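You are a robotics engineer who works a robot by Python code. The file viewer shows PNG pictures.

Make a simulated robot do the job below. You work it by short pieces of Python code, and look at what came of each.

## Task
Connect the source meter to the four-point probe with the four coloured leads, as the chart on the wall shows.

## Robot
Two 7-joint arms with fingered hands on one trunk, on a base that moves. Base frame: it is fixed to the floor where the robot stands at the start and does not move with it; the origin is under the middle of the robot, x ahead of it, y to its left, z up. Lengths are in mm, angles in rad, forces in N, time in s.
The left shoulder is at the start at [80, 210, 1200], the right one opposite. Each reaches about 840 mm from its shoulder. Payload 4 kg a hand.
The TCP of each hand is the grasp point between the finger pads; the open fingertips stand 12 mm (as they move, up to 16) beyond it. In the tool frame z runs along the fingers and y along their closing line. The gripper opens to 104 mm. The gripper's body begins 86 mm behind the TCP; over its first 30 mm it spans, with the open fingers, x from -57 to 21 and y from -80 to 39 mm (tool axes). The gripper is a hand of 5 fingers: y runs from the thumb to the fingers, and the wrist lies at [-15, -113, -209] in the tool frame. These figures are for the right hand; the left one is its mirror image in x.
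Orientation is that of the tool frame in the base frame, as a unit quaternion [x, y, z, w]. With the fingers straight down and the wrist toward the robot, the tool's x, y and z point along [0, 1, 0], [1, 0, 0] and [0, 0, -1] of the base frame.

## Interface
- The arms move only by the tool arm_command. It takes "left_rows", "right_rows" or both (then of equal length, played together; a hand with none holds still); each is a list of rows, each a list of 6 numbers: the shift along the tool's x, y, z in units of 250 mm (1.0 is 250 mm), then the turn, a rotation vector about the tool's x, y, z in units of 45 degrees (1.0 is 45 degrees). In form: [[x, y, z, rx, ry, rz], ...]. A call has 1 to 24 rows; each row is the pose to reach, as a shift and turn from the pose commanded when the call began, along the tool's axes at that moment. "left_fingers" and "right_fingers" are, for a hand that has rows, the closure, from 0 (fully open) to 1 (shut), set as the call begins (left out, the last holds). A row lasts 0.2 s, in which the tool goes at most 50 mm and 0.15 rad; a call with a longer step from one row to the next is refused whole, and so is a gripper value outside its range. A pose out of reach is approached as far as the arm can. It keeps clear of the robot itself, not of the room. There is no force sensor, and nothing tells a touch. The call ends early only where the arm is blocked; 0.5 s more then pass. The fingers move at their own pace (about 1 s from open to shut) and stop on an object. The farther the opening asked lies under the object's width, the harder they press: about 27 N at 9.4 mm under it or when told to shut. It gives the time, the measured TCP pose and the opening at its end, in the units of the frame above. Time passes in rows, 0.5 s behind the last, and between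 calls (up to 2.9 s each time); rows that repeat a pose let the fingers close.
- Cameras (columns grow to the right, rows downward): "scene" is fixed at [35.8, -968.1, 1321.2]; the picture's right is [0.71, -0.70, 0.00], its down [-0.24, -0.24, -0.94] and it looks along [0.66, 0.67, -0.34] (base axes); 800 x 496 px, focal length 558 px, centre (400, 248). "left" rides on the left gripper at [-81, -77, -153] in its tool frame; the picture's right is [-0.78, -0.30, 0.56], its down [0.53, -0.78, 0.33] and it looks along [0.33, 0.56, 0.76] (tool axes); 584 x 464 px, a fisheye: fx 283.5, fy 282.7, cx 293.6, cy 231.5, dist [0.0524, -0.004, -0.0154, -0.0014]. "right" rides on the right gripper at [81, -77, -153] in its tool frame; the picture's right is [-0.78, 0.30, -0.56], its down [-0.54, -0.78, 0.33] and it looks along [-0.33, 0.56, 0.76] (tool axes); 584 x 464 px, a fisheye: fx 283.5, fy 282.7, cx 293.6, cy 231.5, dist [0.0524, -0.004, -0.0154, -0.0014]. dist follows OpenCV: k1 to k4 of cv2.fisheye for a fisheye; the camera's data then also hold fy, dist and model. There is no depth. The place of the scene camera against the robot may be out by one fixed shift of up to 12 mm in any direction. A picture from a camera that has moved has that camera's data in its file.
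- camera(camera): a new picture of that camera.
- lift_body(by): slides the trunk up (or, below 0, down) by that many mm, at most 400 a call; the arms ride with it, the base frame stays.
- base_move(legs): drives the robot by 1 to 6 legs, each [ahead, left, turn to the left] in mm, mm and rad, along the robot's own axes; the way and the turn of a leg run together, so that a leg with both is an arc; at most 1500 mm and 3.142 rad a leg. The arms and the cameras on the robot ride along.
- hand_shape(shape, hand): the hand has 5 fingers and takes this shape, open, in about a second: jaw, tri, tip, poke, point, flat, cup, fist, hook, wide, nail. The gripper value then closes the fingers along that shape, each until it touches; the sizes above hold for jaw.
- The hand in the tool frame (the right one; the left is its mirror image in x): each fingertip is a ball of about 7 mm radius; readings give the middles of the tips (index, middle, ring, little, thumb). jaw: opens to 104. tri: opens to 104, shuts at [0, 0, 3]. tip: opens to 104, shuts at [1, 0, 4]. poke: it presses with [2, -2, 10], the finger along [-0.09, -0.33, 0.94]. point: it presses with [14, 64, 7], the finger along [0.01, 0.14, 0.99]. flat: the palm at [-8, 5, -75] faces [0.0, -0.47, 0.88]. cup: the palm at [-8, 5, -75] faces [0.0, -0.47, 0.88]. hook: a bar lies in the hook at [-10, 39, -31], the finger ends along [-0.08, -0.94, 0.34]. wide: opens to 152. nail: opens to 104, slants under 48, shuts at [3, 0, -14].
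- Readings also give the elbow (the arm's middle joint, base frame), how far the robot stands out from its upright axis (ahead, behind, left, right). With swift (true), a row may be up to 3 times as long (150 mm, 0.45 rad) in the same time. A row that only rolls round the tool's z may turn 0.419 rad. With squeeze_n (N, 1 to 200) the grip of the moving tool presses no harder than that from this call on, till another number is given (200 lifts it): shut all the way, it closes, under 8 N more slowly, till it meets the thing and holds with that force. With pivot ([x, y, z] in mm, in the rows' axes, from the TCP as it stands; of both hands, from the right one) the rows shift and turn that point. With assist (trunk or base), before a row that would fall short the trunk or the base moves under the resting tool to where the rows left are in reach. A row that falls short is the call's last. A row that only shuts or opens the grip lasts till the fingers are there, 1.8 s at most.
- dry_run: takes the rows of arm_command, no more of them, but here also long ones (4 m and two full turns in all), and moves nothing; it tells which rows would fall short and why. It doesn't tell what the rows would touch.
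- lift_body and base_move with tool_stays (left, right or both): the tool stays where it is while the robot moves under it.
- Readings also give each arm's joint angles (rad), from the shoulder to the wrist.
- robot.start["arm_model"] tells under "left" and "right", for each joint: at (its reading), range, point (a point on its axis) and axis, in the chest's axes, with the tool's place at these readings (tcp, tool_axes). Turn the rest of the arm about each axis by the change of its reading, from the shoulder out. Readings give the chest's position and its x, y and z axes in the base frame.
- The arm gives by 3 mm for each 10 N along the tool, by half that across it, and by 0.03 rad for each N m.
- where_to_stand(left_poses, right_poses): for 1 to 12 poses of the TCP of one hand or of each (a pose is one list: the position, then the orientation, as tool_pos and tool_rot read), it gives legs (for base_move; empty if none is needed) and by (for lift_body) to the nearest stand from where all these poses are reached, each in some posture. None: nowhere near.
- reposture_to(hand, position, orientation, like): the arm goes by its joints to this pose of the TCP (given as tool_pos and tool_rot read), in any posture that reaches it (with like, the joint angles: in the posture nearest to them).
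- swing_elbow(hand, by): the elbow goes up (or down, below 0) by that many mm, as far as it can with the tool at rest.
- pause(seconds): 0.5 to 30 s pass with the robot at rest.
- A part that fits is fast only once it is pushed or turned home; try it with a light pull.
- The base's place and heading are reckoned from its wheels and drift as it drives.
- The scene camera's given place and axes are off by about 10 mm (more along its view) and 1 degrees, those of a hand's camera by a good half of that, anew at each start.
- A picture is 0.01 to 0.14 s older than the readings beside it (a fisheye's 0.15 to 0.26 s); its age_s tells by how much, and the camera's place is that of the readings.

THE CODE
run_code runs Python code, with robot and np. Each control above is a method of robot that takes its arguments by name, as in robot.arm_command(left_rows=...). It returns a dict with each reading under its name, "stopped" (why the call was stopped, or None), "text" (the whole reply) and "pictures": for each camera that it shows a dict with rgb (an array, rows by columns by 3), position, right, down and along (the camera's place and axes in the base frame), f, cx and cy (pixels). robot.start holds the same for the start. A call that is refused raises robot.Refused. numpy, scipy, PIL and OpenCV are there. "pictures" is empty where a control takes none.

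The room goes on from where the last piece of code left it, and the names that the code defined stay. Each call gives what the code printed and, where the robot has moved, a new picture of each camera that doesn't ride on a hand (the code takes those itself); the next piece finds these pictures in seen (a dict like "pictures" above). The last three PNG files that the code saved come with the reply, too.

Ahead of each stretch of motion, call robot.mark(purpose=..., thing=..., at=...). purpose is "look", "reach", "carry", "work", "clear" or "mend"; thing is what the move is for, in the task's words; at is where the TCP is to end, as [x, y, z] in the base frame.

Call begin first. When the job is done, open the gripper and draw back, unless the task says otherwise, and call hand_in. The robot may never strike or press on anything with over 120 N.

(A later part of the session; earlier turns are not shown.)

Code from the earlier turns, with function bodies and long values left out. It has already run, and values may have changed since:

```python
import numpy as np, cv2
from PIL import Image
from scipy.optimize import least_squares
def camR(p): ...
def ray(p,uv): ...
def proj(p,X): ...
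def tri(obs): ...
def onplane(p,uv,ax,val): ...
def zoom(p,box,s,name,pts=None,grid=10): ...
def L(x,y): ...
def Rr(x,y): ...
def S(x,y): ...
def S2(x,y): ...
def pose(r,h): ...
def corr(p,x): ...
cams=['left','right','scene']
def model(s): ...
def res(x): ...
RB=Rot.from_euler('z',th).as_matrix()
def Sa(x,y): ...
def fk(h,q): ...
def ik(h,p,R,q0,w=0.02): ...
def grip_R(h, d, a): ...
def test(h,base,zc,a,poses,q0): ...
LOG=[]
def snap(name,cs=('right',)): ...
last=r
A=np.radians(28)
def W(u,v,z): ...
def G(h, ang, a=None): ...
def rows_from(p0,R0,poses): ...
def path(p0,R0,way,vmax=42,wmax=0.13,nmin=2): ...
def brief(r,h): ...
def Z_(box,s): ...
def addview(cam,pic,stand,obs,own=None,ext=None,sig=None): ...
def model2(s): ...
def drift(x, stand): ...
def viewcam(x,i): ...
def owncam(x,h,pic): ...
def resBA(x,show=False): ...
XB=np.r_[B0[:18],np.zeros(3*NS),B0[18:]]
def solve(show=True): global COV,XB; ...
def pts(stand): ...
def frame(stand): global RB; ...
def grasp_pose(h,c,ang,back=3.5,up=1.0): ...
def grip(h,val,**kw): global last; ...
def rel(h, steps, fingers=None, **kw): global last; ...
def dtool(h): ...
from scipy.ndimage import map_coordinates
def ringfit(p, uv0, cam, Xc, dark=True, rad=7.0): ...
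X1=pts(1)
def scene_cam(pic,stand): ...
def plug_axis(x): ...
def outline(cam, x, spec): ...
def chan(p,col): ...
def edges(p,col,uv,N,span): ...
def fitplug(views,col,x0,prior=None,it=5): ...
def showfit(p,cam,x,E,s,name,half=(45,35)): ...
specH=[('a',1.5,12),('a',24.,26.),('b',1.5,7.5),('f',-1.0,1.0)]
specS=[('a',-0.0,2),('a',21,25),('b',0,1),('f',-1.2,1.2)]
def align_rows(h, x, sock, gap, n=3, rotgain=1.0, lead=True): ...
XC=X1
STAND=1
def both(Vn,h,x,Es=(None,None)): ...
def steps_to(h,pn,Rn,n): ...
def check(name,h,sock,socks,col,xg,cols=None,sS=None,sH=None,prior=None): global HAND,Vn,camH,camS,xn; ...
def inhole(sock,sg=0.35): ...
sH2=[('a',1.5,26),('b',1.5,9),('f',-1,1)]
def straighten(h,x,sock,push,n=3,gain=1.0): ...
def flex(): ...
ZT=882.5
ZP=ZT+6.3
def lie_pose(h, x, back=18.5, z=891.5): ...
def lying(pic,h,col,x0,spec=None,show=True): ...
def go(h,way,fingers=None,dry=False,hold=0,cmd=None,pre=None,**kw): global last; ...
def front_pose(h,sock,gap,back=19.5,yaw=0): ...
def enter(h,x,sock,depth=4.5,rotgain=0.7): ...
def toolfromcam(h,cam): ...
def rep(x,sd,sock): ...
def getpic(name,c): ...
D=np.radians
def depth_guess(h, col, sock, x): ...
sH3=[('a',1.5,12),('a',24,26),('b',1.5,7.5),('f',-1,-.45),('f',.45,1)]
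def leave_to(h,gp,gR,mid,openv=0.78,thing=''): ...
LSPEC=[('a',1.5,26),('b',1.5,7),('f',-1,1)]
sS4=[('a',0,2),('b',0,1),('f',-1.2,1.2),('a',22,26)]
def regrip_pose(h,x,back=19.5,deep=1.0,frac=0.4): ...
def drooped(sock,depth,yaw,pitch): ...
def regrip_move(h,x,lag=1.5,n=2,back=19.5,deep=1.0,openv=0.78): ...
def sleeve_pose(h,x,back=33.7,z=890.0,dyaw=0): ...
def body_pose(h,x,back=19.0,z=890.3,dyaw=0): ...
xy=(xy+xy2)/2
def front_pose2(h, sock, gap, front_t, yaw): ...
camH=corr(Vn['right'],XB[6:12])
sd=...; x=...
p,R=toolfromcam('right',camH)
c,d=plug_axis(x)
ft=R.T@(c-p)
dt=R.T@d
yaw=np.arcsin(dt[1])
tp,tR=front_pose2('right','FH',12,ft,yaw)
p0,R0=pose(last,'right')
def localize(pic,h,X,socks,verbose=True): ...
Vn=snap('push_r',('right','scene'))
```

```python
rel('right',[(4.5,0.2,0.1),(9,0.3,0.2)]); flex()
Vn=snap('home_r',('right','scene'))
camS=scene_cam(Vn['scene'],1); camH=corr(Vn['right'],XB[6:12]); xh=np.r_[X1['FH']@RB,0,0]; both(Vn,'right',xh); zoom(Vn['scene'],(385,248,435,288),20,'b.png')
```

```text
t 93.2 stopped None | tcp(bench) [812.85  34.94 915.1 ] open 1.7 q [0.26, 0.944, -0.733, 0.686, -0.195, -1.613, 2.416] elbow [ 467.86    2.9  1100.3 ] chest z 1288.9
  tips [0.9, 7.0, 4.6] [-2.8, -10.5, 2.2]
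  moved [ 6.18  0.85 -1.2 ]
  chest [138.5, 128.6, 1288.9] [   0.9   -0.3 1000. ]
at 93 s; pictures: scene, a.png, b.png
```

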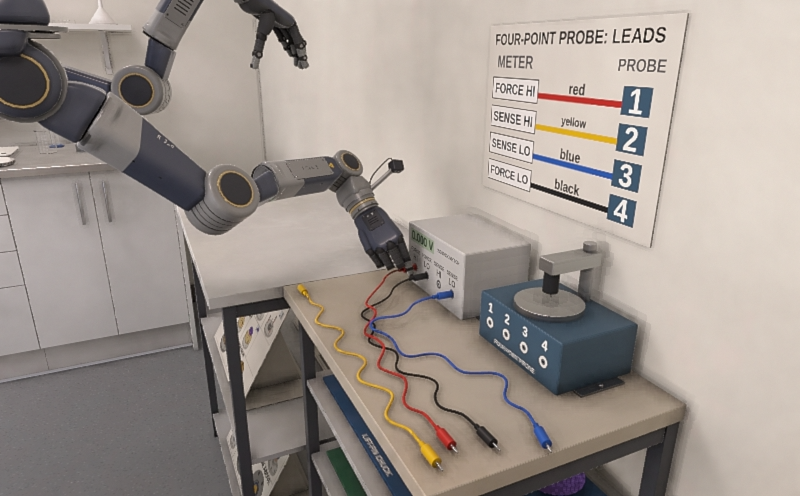

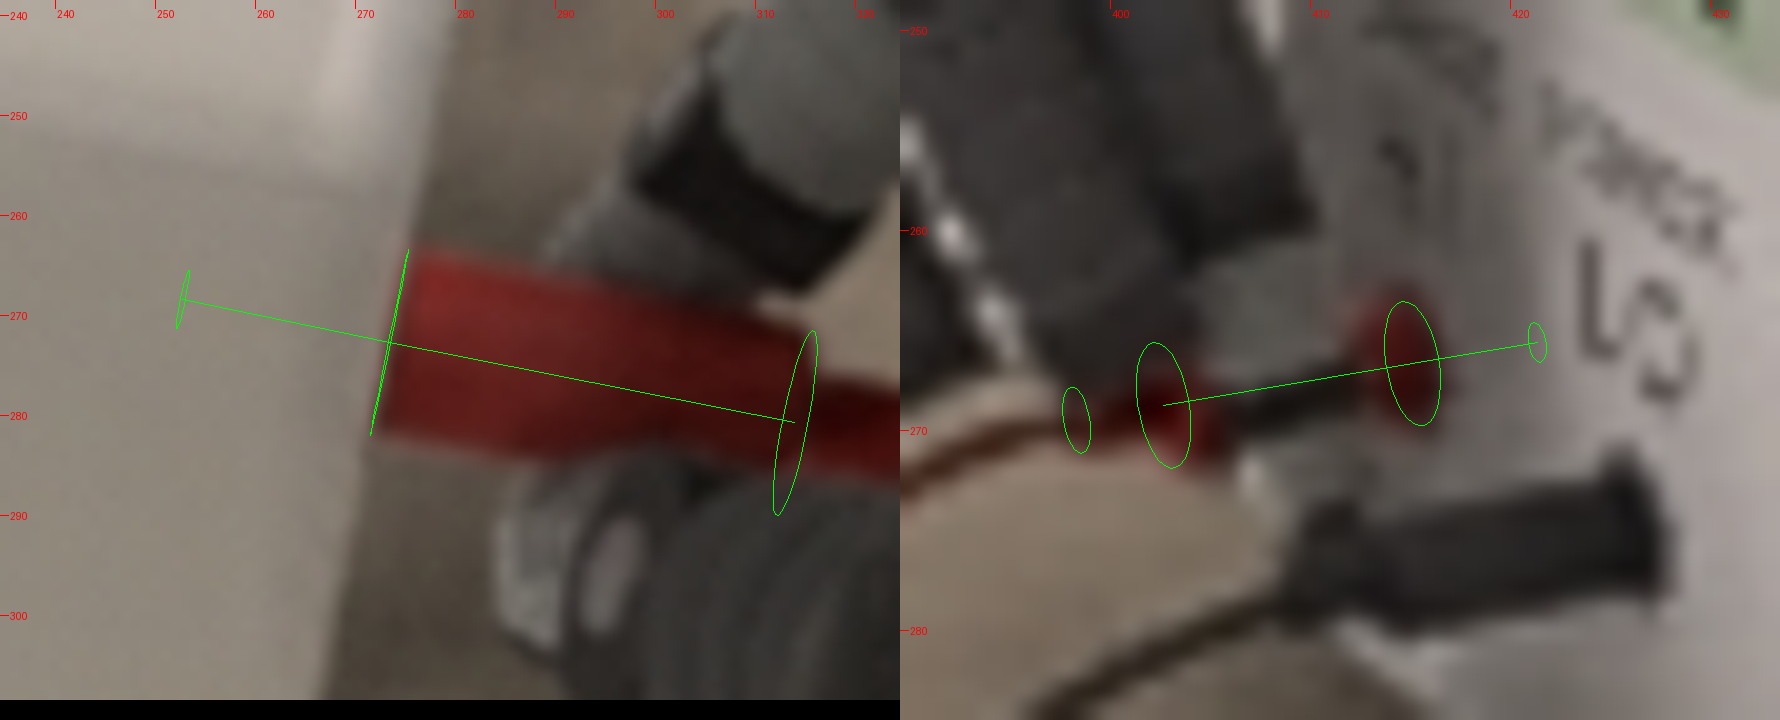

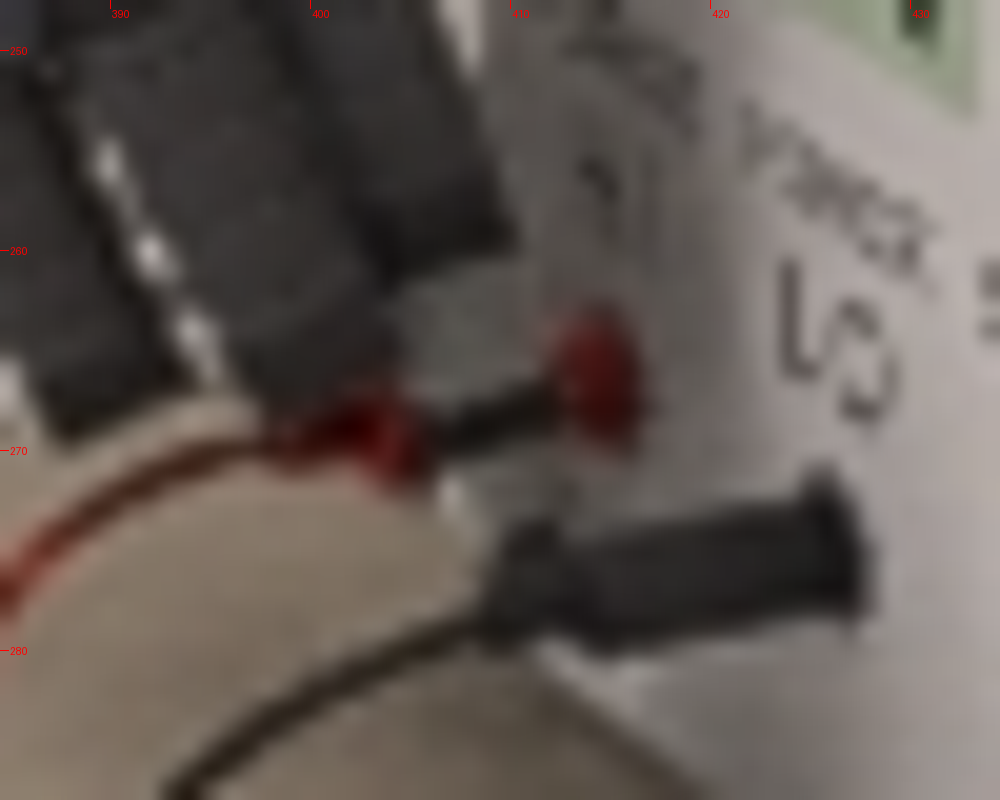

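```python
rel('right',[(-7.5,0,0),(-12.5,0,0)]); flex()
Vn=snap('pull_r',('right','scene'))
camH=corr(Vn['right'],XB[6:12]); both(Vn,'right',xh)
pic=getpic('on_y2','right'); cam=corr(pic,XB[6:12]); z=Z_((220,220),8)
for a,b in (((200,752),(200,800)),((500,815),(500,868)),((700,845),(700,900))): print('edge',onplane(cam,z(*a),2,ZT)@RB,onplane(cam,z(*b),2,ZT)@RB)
zoom(pic,(200,290,340,370),8,'b.png',proj(cam,[W(u,v,ZT) for u in (584,586,588,590) for v in (100,80,60)]))
```

```text
t 94.1 stopped None | tcp(bench) [809.61  34.51 916.4 ] open 1.6 q [0.291, 0.916, -0.777, 0.761, -0.185, -1.642, 2.431] elbow [ 461.16   -2.39 1095.9 ] chest z 1290.1
  tips [1.2, 6.8, 4.5] [0.1, -10.9, 3.1]
  moved [-3.25 -0.43  1.3 ]
  chest [146.1, 126.2, 1290.1] [   4.3   -1.9 1000. ]
edge [584.79 115.78 882.5 ] [580.6  114.78 882.5 ]
edge [584.85  89.47 882.5 ] [580.21  88.62 882.5 ]
edge [585.6   72.02 882.5 ] [580.73  71.31 882.5 ]
at 94 s; pictures: scene, a.png, b.png
```

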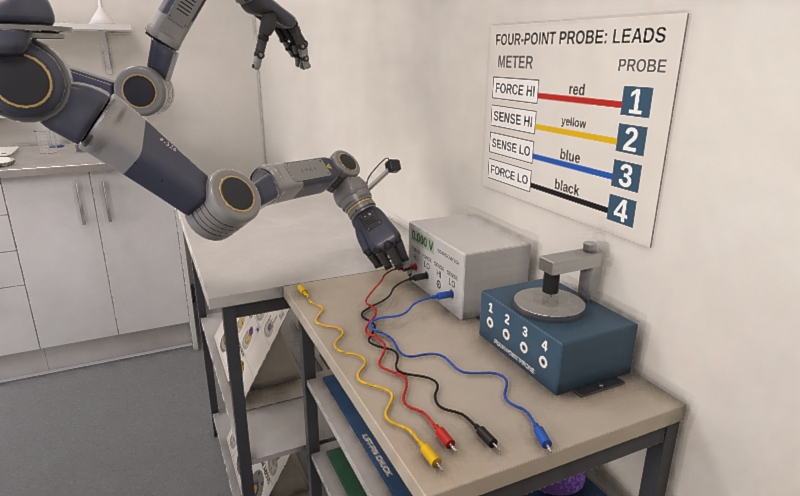

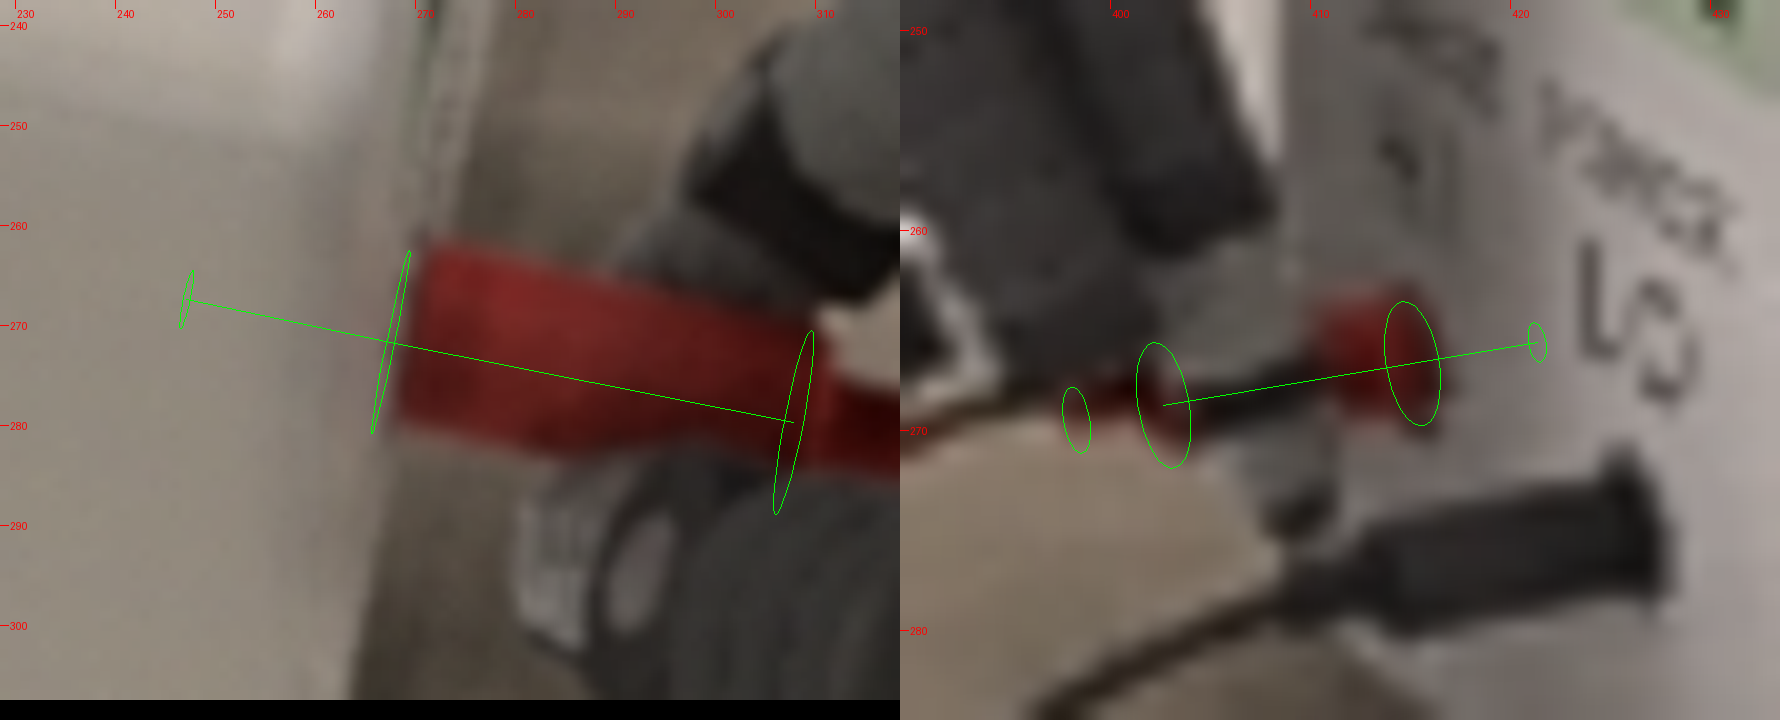

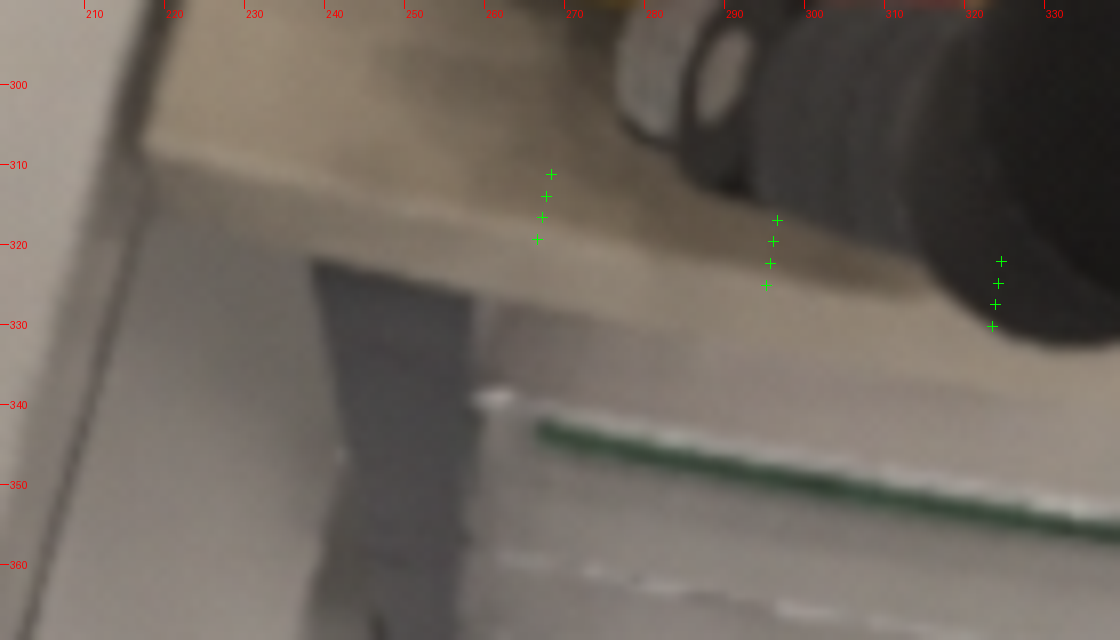

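```python
import inspect
print([(l[0],l[1]) for l in LOG[-16:]])
Vn=snap('pull_r2',('right','scene','left'))
a=getpic('home_r','scene'); b=Vn['scene']
camS=scene_cam(b,STAND)
uv=proj(camS,XC['FH']); print(uv)
uv=np.array(uv).ravel()
box=(int(uv[0])-40,int(uv[1])-25,int(uv[0])+40,int(uv[1])+35)
i1=zoom(a,box,9,None); i2=zoom(b,box,9,None)
im=Image.new('RGB',(i1.width*2,i1.height)); im.paste(i1,(0,0)); im.paste(i2,(i1.width,0)); im.save('a.png')
a=getpic('home_r','right'); b=Vn['right']
cam=corr(b,XB[6*cams.index('right'):6*cams.index('right')+6]); uv=np.array(proj(cam,XC['FH'])).ravel(); print(uv)
box=(int(uv[0])-45,int(uv[1])-40,int(uv[0])+55,int(uv[1])+45)
i1=zoom(a,box,7,None); i2=zoom(b,box,7,None)
im=Image.new('RGB',(i1.width*2,i1.height)); im.paste(i1,(0,0)); im.paste(i2,(i1.width,0)); im.save('b.png')
Image.fromarray(Vn['scene']['rgb']).resize((1600,992),Image.BICUBIC).save('c.png')
```

```text
[('on_y', 'right'), ('on_y', 'scene'), ('on_y', 'left'), ('on_y2', 'right'), ('on_y2', 'scene'), ('on_y2', 'left'), ('pre2_r', 'right'), ('pre2_r', 'scene'), ('in2_r', 'right'), ('in2_r', 'scene'), ('push_r', 'right'), ('push_r', 'scene'), ('home_r', 'right'), ('home_r', 'scene'), ('pull_r', 'right'), ('pull_r', 'scene')]
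[415.12 266.68]
[267.58 271.7 ]
at 94 s; pictures: a.png, b.png, c.png
```

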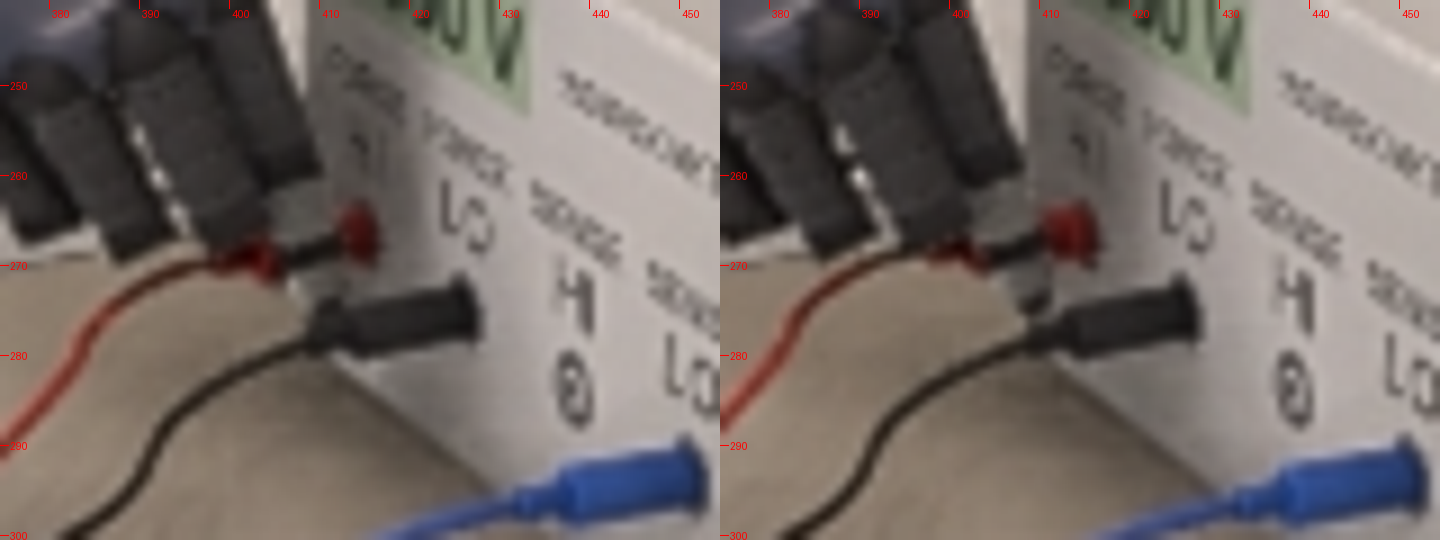

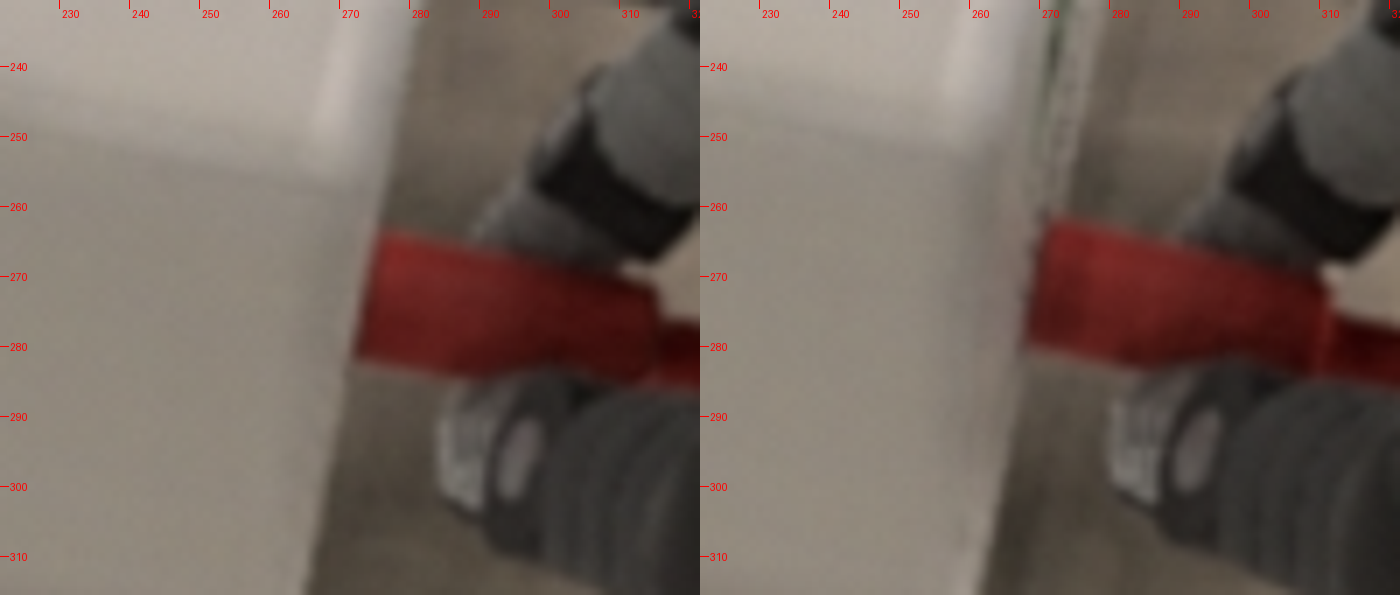

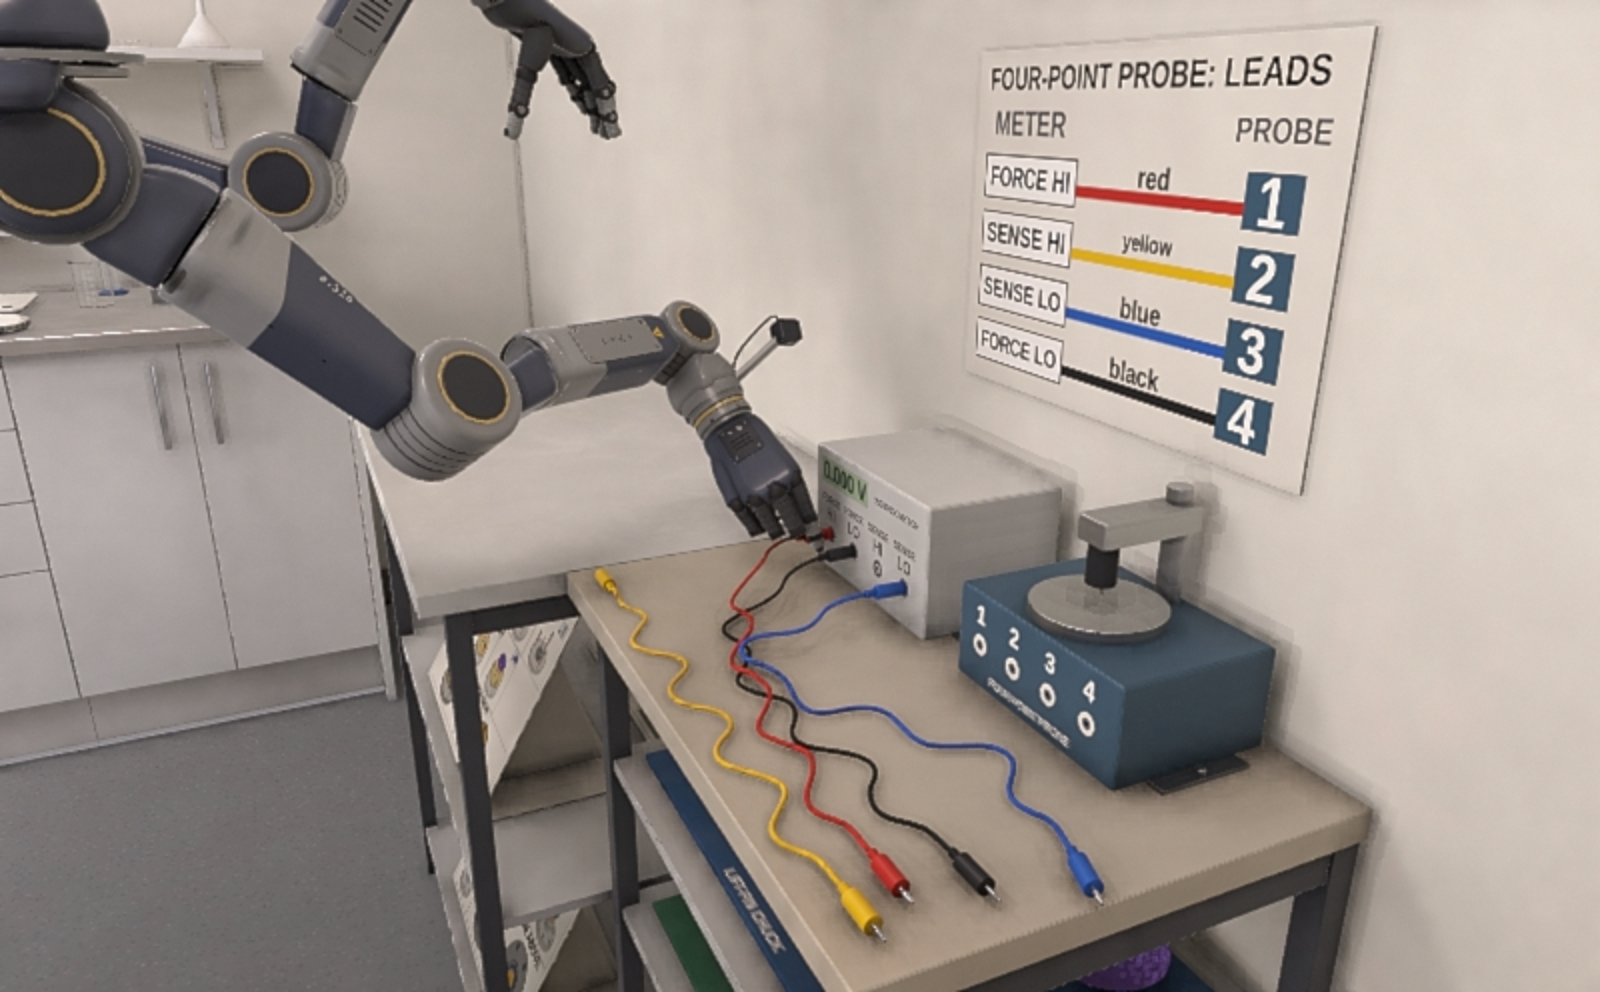

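```python
b=Vn['right']
box=(252,250,292,292)
im=zoom(b,box,22,None); 
arr=np.clip((np.array(im).astype(float)/255)**0.7*1.25,0,1); Image.fromarray((arr*255).astype(np.uint8)).save('a.png')
box=(405,258,422,275)
i1=zoom(getpic('home_r','scene'),box,36,None); i2=zoom(Vn['scene'],box,36,None)
im=Image.new('RGB',(i1.width*2,i1.height)); im.paste(i1,(0,0)); im.paste(i2,(i1.width,0)); im.save('b.png')
for nm in ('home_r','pull_r','pull_r2'):
    p=getpic(nm,'scene')['rgb'].astype(float); C=p[...,0]-(p[...,1]+p[...,2])/2
    print(nm,np.round(C[264:269,408:421].mean(0)))
for nm in ('home_r','pull_r','pull_r2'):
    p=getpic(nm,'right')['rgb'].astype(float); print(nm); print(p[271,262:278].T.astype(int))
```

```text
home_r [ 6.  6.  8. 11. 21. 33. 42. 38. 25. 14.  9.  8.  8.]
pull_r [ 7. 10. 20. 35. 48. 54. 54. 44. 28. 14.  9. 10. 10.]
pull_r2 [ 7. 10. 20. 35. 47. 54. 53. 44. 27. 14.  9.  9. 10.]
home_r
[[141 140 136 136 133 131 129 129 128 131 132 122 104  97 106 113]
 [132 132 128 128 125 124 121 121 121 122 120 101  68  42  38  40]
 [120 120 116 117 114 113 111 112 111 111 109  92  60  36  33  36]]
pull_r
[[126 126 126 127 123 114 107  94  80  88  93  91  90  92  95 102]
 [114 113 111 111 108  98  87  62  35  31  30  27  26  29  29  33]
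 [107 106 104 104 101  91  81  57  31  28  27  24  23  25  25  29]]
pull_r2
[[126 125 126 125 121 113 106  93  82  87  92  91  88  90  94 100]
 [115 113 112 111 106  97  85  62  36  31  32  29  27  28  29  32]
 [108 106 105 103  99  91  79  57  32  27  28  26  24  25  26  29]]
at 94 s; pictures: a.png, b.png
```

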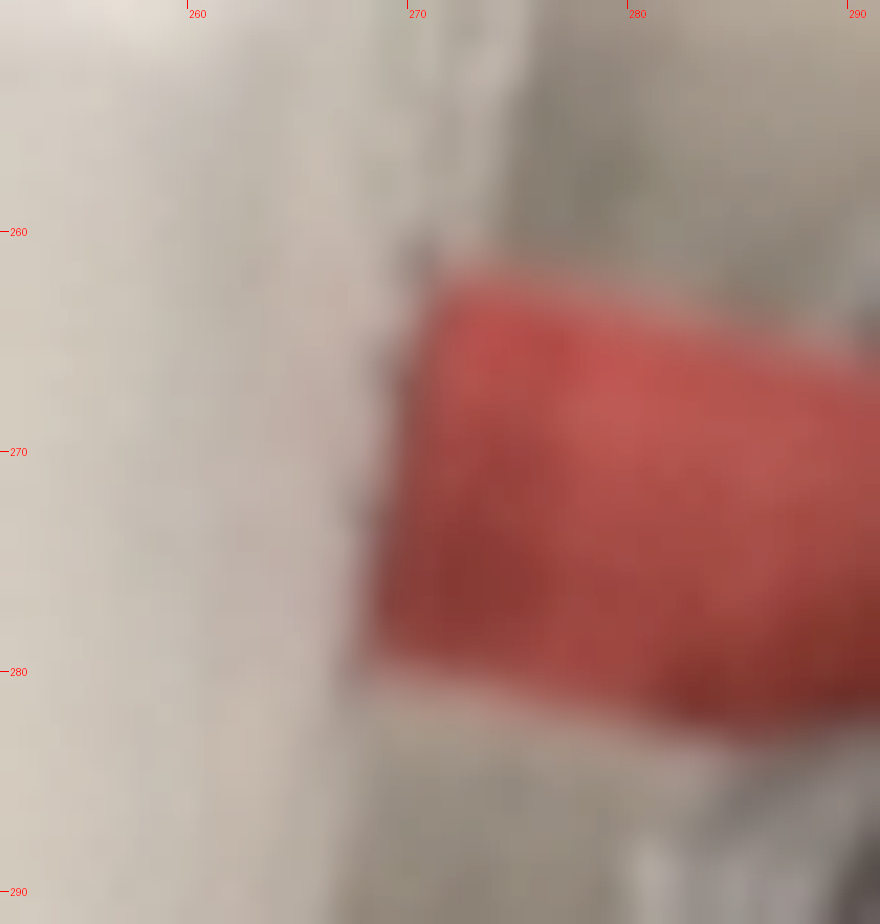

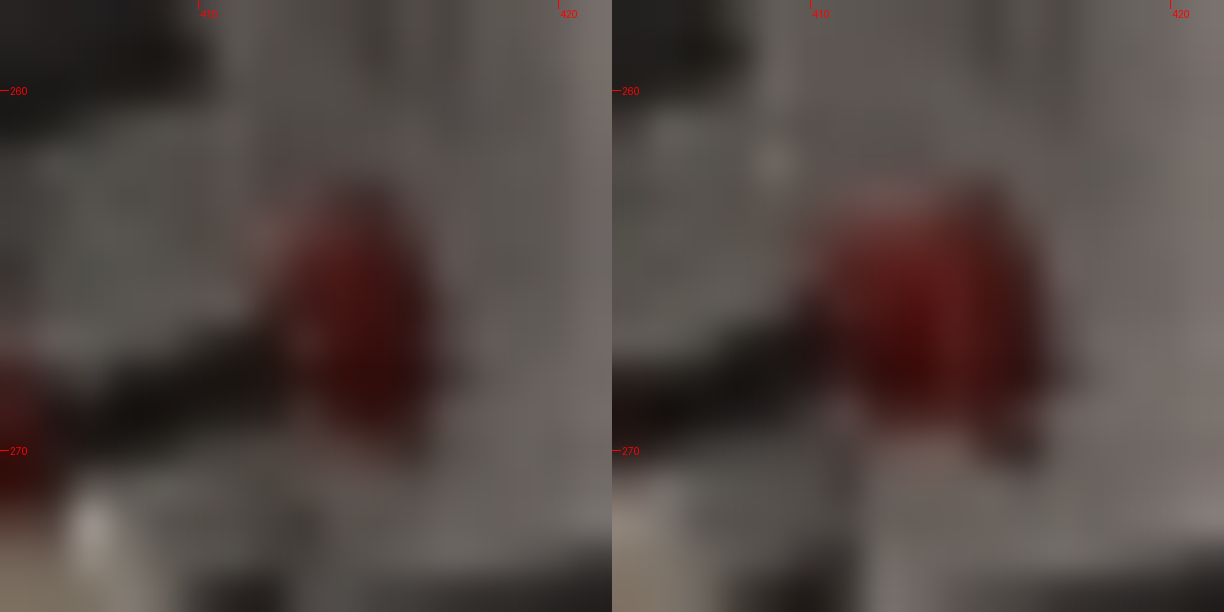

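```python
print({k:v for k,v in last.items() if k not in('pictures','text')})
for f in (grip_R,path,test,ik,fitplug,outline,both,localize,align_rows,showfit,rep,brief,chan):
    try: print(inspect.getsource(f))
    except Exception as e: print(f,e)
print(xy,np.degrees(xy[3]),LSPEC,specH,sH2,sH3,sS4,specS,A)
```

```text
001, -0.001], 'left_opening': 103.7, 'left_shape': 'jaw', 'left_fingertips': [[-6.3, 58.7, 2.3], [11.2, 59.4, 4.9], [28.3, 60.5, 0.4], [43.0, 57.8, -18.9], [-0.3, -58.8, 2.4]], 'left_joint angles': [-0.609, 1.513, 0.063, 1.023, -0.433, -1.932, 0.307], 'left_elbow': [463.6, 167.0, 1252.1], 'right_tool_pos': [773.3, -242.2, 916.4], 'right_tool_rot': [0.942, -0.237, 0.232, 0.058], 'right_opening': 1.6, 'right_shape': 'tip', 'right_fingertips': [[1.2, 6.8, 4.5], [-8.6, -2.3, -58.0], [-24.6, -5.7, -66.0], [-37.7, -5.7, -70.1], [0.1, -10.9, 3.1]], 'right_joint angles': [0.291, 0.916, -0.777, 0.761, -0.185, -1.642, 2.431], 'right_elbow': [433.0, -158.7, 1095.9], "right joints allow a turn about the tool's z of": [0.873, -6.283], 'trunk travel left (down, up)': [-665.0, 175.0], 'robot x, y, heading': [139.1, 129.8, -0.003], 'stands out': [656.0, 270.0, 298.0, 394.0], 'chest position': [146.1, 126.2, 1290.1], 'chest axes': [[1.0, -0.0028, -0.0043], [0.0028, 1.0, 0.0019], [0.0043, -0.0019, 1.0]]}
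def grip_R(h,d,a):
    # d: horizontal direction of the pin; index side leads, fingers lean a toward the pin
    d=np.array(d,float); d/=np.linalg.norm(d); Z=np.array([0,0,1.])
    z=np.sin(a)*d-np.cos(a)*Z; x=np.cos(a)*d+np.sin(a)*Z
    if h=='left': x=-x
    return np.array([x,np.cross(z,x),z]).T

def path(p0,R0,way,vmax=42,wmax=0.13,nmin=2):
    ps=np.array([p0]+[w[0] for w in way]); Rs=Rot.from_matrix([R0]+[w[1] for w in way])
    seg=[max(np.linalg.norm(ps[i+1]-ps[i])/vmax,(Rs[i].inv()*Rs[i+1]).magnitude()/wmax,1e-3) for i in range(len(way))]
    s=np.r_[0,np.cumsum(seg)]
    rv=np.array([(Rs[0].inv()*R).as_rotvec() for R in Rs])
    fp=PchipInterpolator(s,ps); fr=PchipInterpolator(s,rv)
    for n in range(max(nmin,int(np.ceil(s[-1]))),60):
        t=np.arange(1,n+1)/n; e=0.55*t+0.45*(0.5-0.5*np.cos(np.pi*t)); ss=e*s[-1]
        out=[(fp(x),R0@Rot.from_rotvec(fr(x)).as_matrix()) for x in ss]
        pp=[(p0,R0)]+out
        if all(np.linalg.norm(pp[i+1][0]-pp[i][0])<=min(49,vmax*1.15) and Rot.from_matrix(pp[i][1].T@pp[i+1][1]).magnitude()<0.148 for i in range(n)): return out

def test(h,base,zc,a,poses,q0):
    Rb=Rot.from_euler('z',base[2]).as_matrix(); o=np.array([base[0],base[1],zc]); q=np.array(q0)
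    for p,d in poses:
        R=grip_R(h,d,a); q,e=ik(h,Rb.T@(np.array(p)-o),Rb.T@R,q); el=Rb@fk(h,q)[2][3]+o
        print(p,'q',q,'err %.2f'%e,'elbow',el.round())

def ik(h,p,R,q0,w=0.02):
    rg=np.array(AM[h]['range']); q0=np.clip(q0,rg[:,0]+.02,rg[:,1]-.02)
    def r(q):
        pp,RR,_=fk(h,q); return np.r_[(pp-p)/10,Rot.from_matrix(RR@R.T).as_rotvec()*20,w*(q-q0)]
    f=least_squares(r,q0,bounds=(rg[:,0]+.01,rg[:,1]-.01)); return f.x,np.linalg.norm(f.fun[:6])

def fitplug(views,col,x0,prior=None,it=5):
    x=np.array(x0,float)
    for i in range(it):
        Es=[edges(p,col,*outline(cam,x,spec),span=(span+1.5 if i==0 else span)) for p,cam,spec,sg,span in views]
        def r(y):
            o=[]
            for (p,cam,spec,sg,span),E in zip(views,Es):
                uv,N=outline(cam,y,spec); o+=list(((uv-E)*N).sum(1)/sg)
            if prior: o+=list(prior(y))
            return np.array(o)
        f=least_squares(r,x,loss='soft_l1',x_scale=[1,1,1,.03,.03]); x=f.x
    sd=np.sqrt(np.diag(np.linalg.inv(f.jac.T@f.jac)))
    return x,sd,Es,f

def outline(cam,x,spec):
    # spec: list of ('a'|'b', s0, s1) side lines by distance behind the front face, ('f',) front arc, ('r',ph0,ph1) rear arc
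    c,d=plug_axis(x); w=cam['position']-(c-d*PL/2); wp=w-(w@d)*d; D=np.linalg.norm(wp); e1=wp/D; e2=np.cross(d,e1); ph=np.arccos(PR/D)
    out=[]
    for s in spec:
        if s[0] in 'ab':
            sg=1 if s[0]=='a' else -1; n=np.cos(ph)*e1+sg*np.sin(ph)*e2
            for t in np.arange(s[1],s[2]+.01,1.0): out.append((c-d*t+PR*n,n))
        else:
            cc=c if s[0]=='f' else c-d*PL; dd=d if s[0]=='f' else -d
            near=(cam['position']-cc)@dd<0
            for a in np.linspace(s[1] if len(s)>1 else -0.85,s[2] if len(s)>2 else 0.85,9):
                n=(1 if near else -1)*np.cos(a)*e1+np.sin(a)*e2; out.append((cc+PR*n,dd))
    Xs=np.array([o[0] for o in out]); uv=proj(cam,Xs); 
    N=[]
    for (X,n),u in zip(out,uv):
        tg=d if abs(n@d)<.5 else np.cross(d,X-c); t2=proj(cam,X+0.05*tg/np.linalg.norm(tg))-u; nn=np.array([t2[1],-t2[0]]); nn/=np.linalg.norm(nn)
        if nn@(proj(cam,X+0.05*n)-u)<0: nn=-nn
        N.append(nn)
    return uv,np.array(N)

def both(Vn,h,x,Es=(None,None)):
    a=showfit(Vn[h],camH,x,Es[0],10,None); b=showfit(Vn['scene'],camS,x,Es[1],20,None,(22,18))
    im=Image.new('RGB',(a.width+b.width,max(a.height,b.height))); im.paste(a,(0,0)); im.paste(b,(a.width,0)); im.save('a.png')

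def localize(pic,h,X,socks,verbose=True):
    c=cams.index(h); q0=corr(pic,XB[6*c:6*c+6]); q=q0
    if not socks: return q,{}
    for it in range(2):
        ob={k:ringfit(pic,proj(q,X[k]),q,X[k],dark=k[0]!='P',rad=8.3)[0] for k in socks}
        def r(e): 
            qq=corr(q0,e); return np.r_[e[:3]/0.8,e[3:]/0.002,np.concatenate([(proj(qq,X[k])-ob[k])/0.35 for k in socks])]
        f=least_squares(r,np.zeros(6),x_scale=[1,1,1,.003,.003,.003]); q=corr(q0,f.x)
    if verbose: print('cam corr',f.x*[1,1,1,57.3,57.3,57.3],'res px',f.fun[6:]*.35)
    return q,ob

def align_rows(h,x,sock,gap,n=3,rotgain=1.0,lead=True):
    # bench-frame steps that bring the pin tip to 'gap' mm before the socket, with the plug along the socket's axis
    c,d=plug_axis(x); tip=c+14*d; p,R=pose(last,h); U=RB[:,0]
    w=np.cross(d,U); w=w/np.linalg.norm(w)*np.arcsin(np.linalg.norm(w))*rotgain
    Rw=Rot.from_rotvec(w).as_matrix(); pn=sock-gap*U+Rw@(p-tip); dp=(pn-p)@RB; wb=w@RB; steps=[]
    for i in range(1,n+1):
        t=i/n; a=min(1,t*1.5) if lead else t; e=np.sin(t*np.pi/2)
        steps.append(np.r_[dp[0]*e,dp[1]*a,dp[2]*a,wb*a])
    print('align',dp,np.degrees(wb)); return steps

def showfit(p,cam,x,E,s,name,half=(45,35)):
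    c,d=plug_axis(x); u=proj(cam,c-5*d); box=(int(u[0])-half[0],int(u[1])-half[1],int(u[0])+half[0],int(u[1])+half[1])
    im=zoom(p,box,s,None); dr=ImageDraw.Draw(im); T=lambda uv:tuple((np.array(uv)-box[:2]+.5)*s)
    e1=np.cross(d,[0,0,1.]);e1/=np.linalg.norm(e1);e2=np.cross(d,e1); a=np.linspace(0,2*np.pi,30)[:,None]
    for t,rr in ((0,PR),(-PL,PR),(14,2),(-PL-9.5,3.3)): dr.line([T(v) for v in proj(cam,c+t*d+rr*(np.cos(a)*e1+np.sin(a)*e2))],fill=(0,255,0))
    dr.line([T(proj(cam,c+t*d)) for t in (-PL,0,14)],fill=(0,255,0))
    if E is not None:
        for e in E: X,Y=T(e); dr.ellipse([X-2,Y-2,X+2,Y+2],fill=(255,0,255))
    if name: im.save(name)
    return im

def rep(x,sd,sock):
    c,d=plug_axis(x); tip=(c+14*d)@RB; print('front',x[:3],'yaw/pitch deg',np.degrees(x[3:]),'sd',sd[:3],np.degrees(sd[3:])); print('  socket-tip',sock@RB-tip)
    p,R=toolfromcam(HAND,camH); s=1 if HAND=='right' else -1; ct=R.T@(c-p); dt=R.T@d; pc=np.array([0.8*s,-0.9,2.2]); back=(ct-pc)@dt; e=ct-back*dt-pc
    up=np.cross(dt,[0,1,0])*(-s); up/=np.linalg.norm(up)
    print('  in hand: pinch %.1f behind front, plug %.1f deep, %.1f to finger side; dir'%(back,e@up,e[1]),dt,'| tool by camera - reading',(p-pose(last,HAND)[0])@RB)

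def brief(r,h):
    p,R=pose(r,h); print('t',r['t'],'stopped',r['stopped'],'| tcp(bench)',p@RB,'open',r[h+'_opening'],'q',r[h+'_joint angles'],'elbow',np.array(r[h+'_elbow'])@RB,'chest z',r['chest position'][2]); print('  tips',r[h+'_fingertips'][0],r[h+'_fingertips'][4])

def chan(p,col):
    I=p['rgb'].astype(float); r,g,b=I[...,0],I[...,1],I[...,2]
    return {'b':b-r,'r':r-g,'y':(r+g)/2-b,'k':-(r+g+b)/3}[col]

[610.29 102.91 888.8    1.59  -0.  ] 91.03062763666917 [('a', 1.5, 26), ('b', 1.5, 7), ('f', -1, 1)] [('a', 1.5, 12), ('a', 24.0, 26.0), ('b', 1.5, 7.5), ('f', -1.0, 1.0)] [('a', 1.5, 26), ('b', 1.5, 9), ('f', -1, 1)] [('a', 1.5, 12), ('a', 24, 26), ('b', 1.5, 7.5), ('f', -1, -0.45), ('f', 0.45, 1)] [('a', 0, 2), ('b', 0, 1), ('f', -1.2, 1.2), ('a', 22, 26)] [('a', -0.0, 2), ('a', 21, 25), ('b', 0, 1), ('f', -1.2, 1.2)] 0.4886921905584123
at 94 s; pictures: none, as the robot has not moved
```

```python
xy0=np.array([612.5,103,ZP,D(91),0])
camS=scene_cam(Vn['scene'],STAND)
x,sd,Es,f=fitplug([(Vn['scene'],camS,[('a',2,26),('b',2,26),('f',-1,1)],0.4,2.0)],'y',xy0,prior=lambda y:[(y[2]-ZP)*20,y[4]*500,(y[3]-D(91))*20]); print(x,np.degrees(x[3]))
gp,gR=body_pose('right',xy0)
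p,R=pose(last,'right')
mid=(W(715,62,955),G('right',D(42)))
go('right',[(p+RB@[-10,0,28],R),mid,(gp+[0,0,22],gR)],vmax=35,pre=[(p,R)],dry=True)
leave_to('right',gp,gR,mid,thing='yellow lead, meter end')
Vn=snap('hov_y',('right','scene'))
xy=lying(Vn['right'],'right','y',xy0); flex()
Image.fromarray(Vn['right']['rgb']).resize((1168,928),Image.BICUBIC).save('b.png')
zoom(Vn['scene'],(380,240,480,320),10,'c.png')
```

```text
[612.06  98.79 888.8    1.58   0.  ] 90.44923992234926
22 every row is in reach
right fingertips at the last pose, as now bent (base frame): [[611.0, -129.0, 911.0], [591.0, -162.0, 961.0], [582.0, -178.0, 961.0], [577.0, -189.0, 959.0], [594.0, -124.0, 912.0]]
t 99.7 stopped None | tcp(bench) [613.82  84.24 916.1 ] open 25.1 q [1.641, 0.052, -1.232, 1.843, 0.508, -1.211, 0.082] elbow [217.5  -15.32 991.8 ] chest z 1287.9
  tips [-0.6, 17.8, 4.0] [0.0, -19.3, 3.3]
  rows 22 err [0.65 2.51 3.8 ] [-0.11  0.03 -0.21]
lying [610.07 103.19 888.8 ] 91.0275659572154 rms 0.25032621929917276
  chest [142.7, 127.7, 1287.9] [   2.4   -0.9 1000. ]
at 100 s; pictures: scene, a.png, b.png, c.png
```

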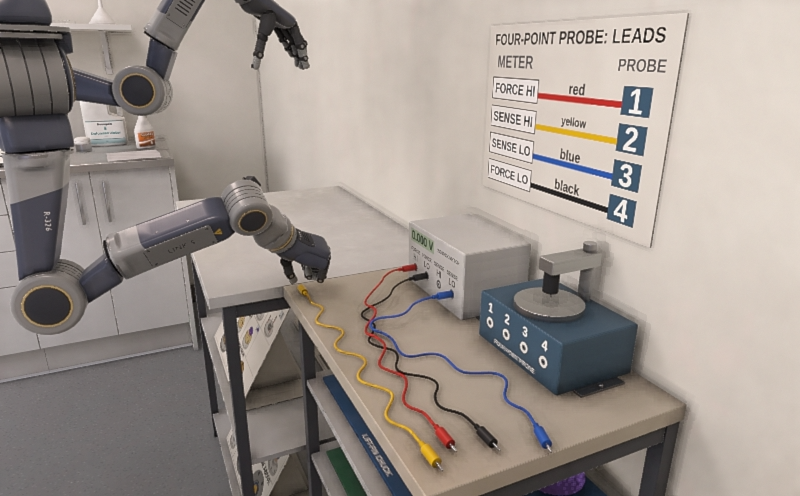

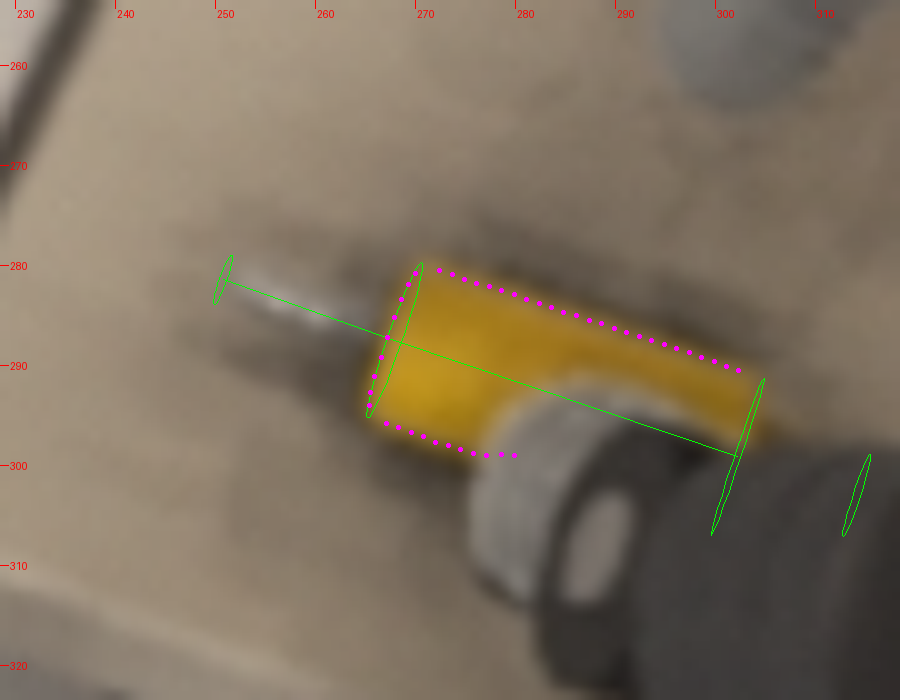

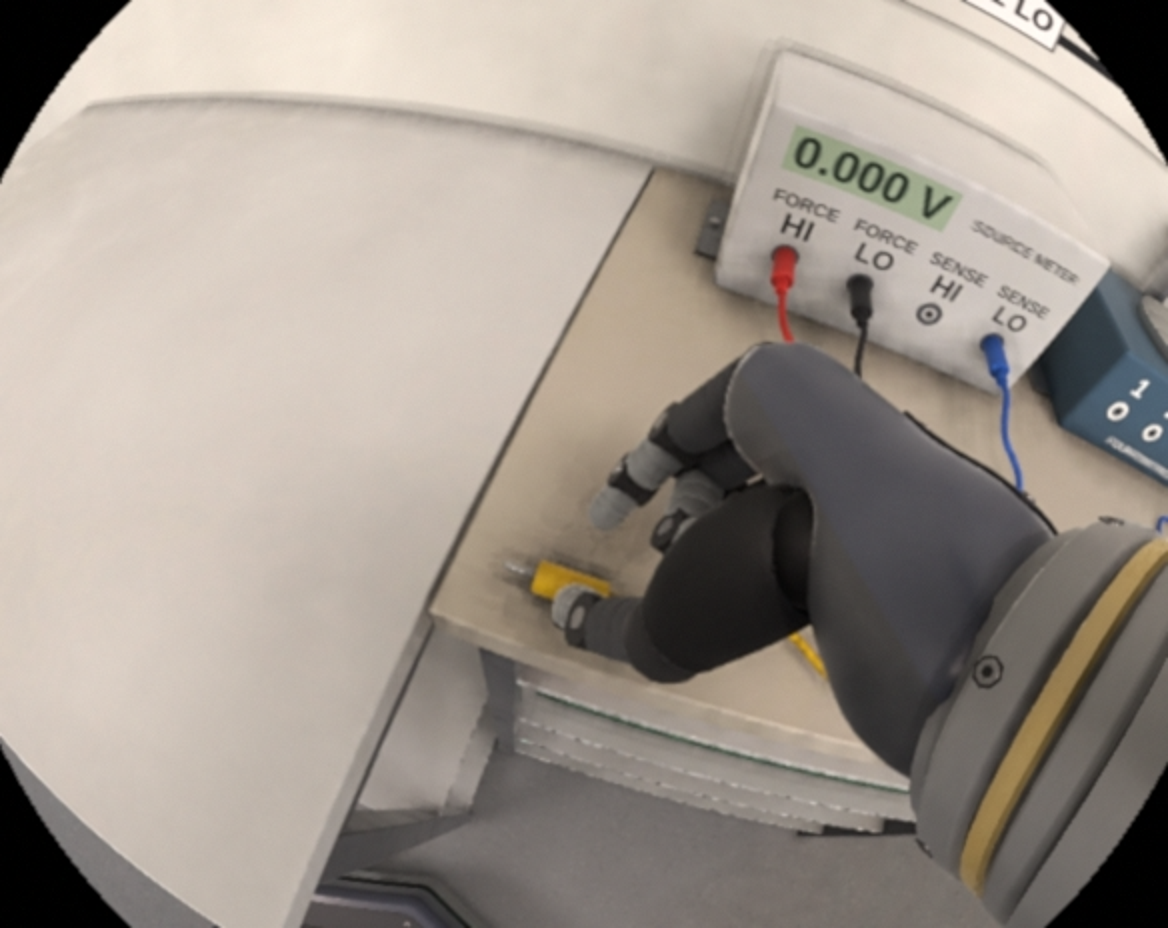

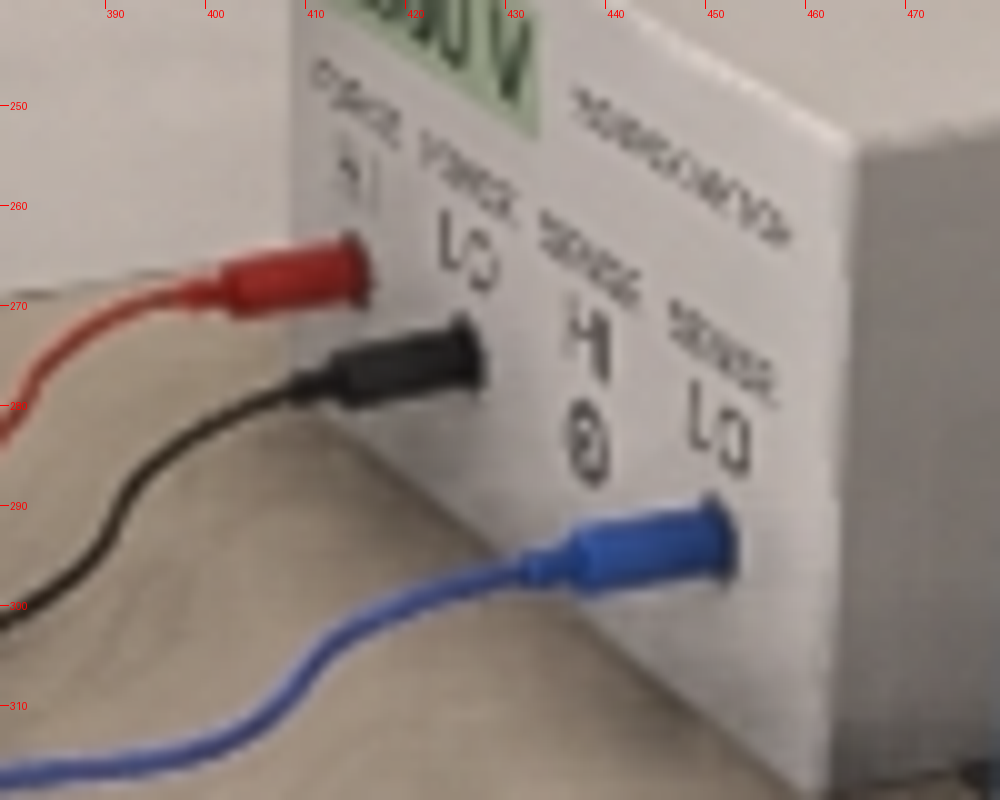

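```python
pic=Vn['right']; cam=corr(pic,XB[6*cams.index('right'):6*cams.index('right')+6])
I=pic['rgb'].astype(float).mean(2)
for v in (115,100,60,30):
    us=np.arange(574,596,1.0); uv=proj(cam,np.array([W(u,v,ZT) for u in us])); print(v,np.round(map_coordinates(I,uv.T[::-1],order=1)).astype(int))
print(us)
gp,gR=body_pose('right',xy)
robot.mark(purpose='reach',thing='yellow lead, meter end',at=list(gp))
go('right',[(gp+[0,0,8],gR),(gp,gR)],vmax=12)
grip('right',1.0,squeeze_n=5); flex()
Vn=snap('pin_y',('right','scene'))
x=lying(Vn['right'],'right','y',xy,spec=[('a',1.5,12),('a',24,26),('b',1.5,7),('f',-1,1)])
HAND='right'; camH=corr(Vn['right'],XB[6:12]); rep(x,np.zeros(5),XC['SH']); print(cams)
```

```text
115 [106 106 106 109 117 126 129 129 132 142 147 143 139 138 138 138 138 138 137 133 132 133]
100 [ 74  73  72  77 108 133 134 133 132 135 139 133 126 124 124 122 121 120 118 115 113 112]
60 [146 145 143 141 140 140 140 139 140 139 139 131 119 116 116 117 114  94  66  55  49  46]
30 [154 154 156 156 154 153 153 155 157 158 165 166 153 146 146 147 147 147 147 147 146 147]
[574. 575. 576. 577. 578. 579. 580. 581. 582. 583. 584. 585. 586. 587. 588. 589. 590. 591. 592. 593. 594. 595.]
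t 100.8 stopped None | tcp(bench) [608.28  79.58 891.6 ] open 25.7 q [1.679, -0.051, -1.178, 1.789, 0.503, -1.189, -0.075] elbow [209.98  19.07 989.1 ] chest z 1288.9
  tips [-0.6, 17.8, 4.0] [1.4, -18.2, 2.9]
  rows 3 err [-2.48 -2.34  1.3 ] [ 0.3  -0.06  0.07]
t 101.5 stopped None | tcp(bench) [609.11  81.69 890.7 ] open 18.0 q [1.681, -0.052, -1.176, 1.787, 0.501, -1.187, -0.079] elbow [209.98  19.07 989.1 ] chest z 1288.7
  tips [0.7, 11.3, 2.9] [2.6, -11.4, 2.3]
  chest [141.3, 127.1, 1288.7] [   1.7   -0.6 1000. ]
lying [608.81 102.3  888.8 ] 90.24737655825761 rms 0.098278290778438
front [608.81 102.3  888.8 ] yaw/pitch deg [90.25 -0.  ] sd [0. 0. 0.] [0. 0.]
  socket-tip [ 222.15 -177.45   30.41]
  in hand: pinch 19.6 behind front, plug -1.8 deep, 1.1 to finger side; dir [0.88 0.02 0.47] | tool by camera - reading [-0.34 -0.74  1.42]
['left', 'right', 'scene']
at 101 s; pictures: scene, a.png
```

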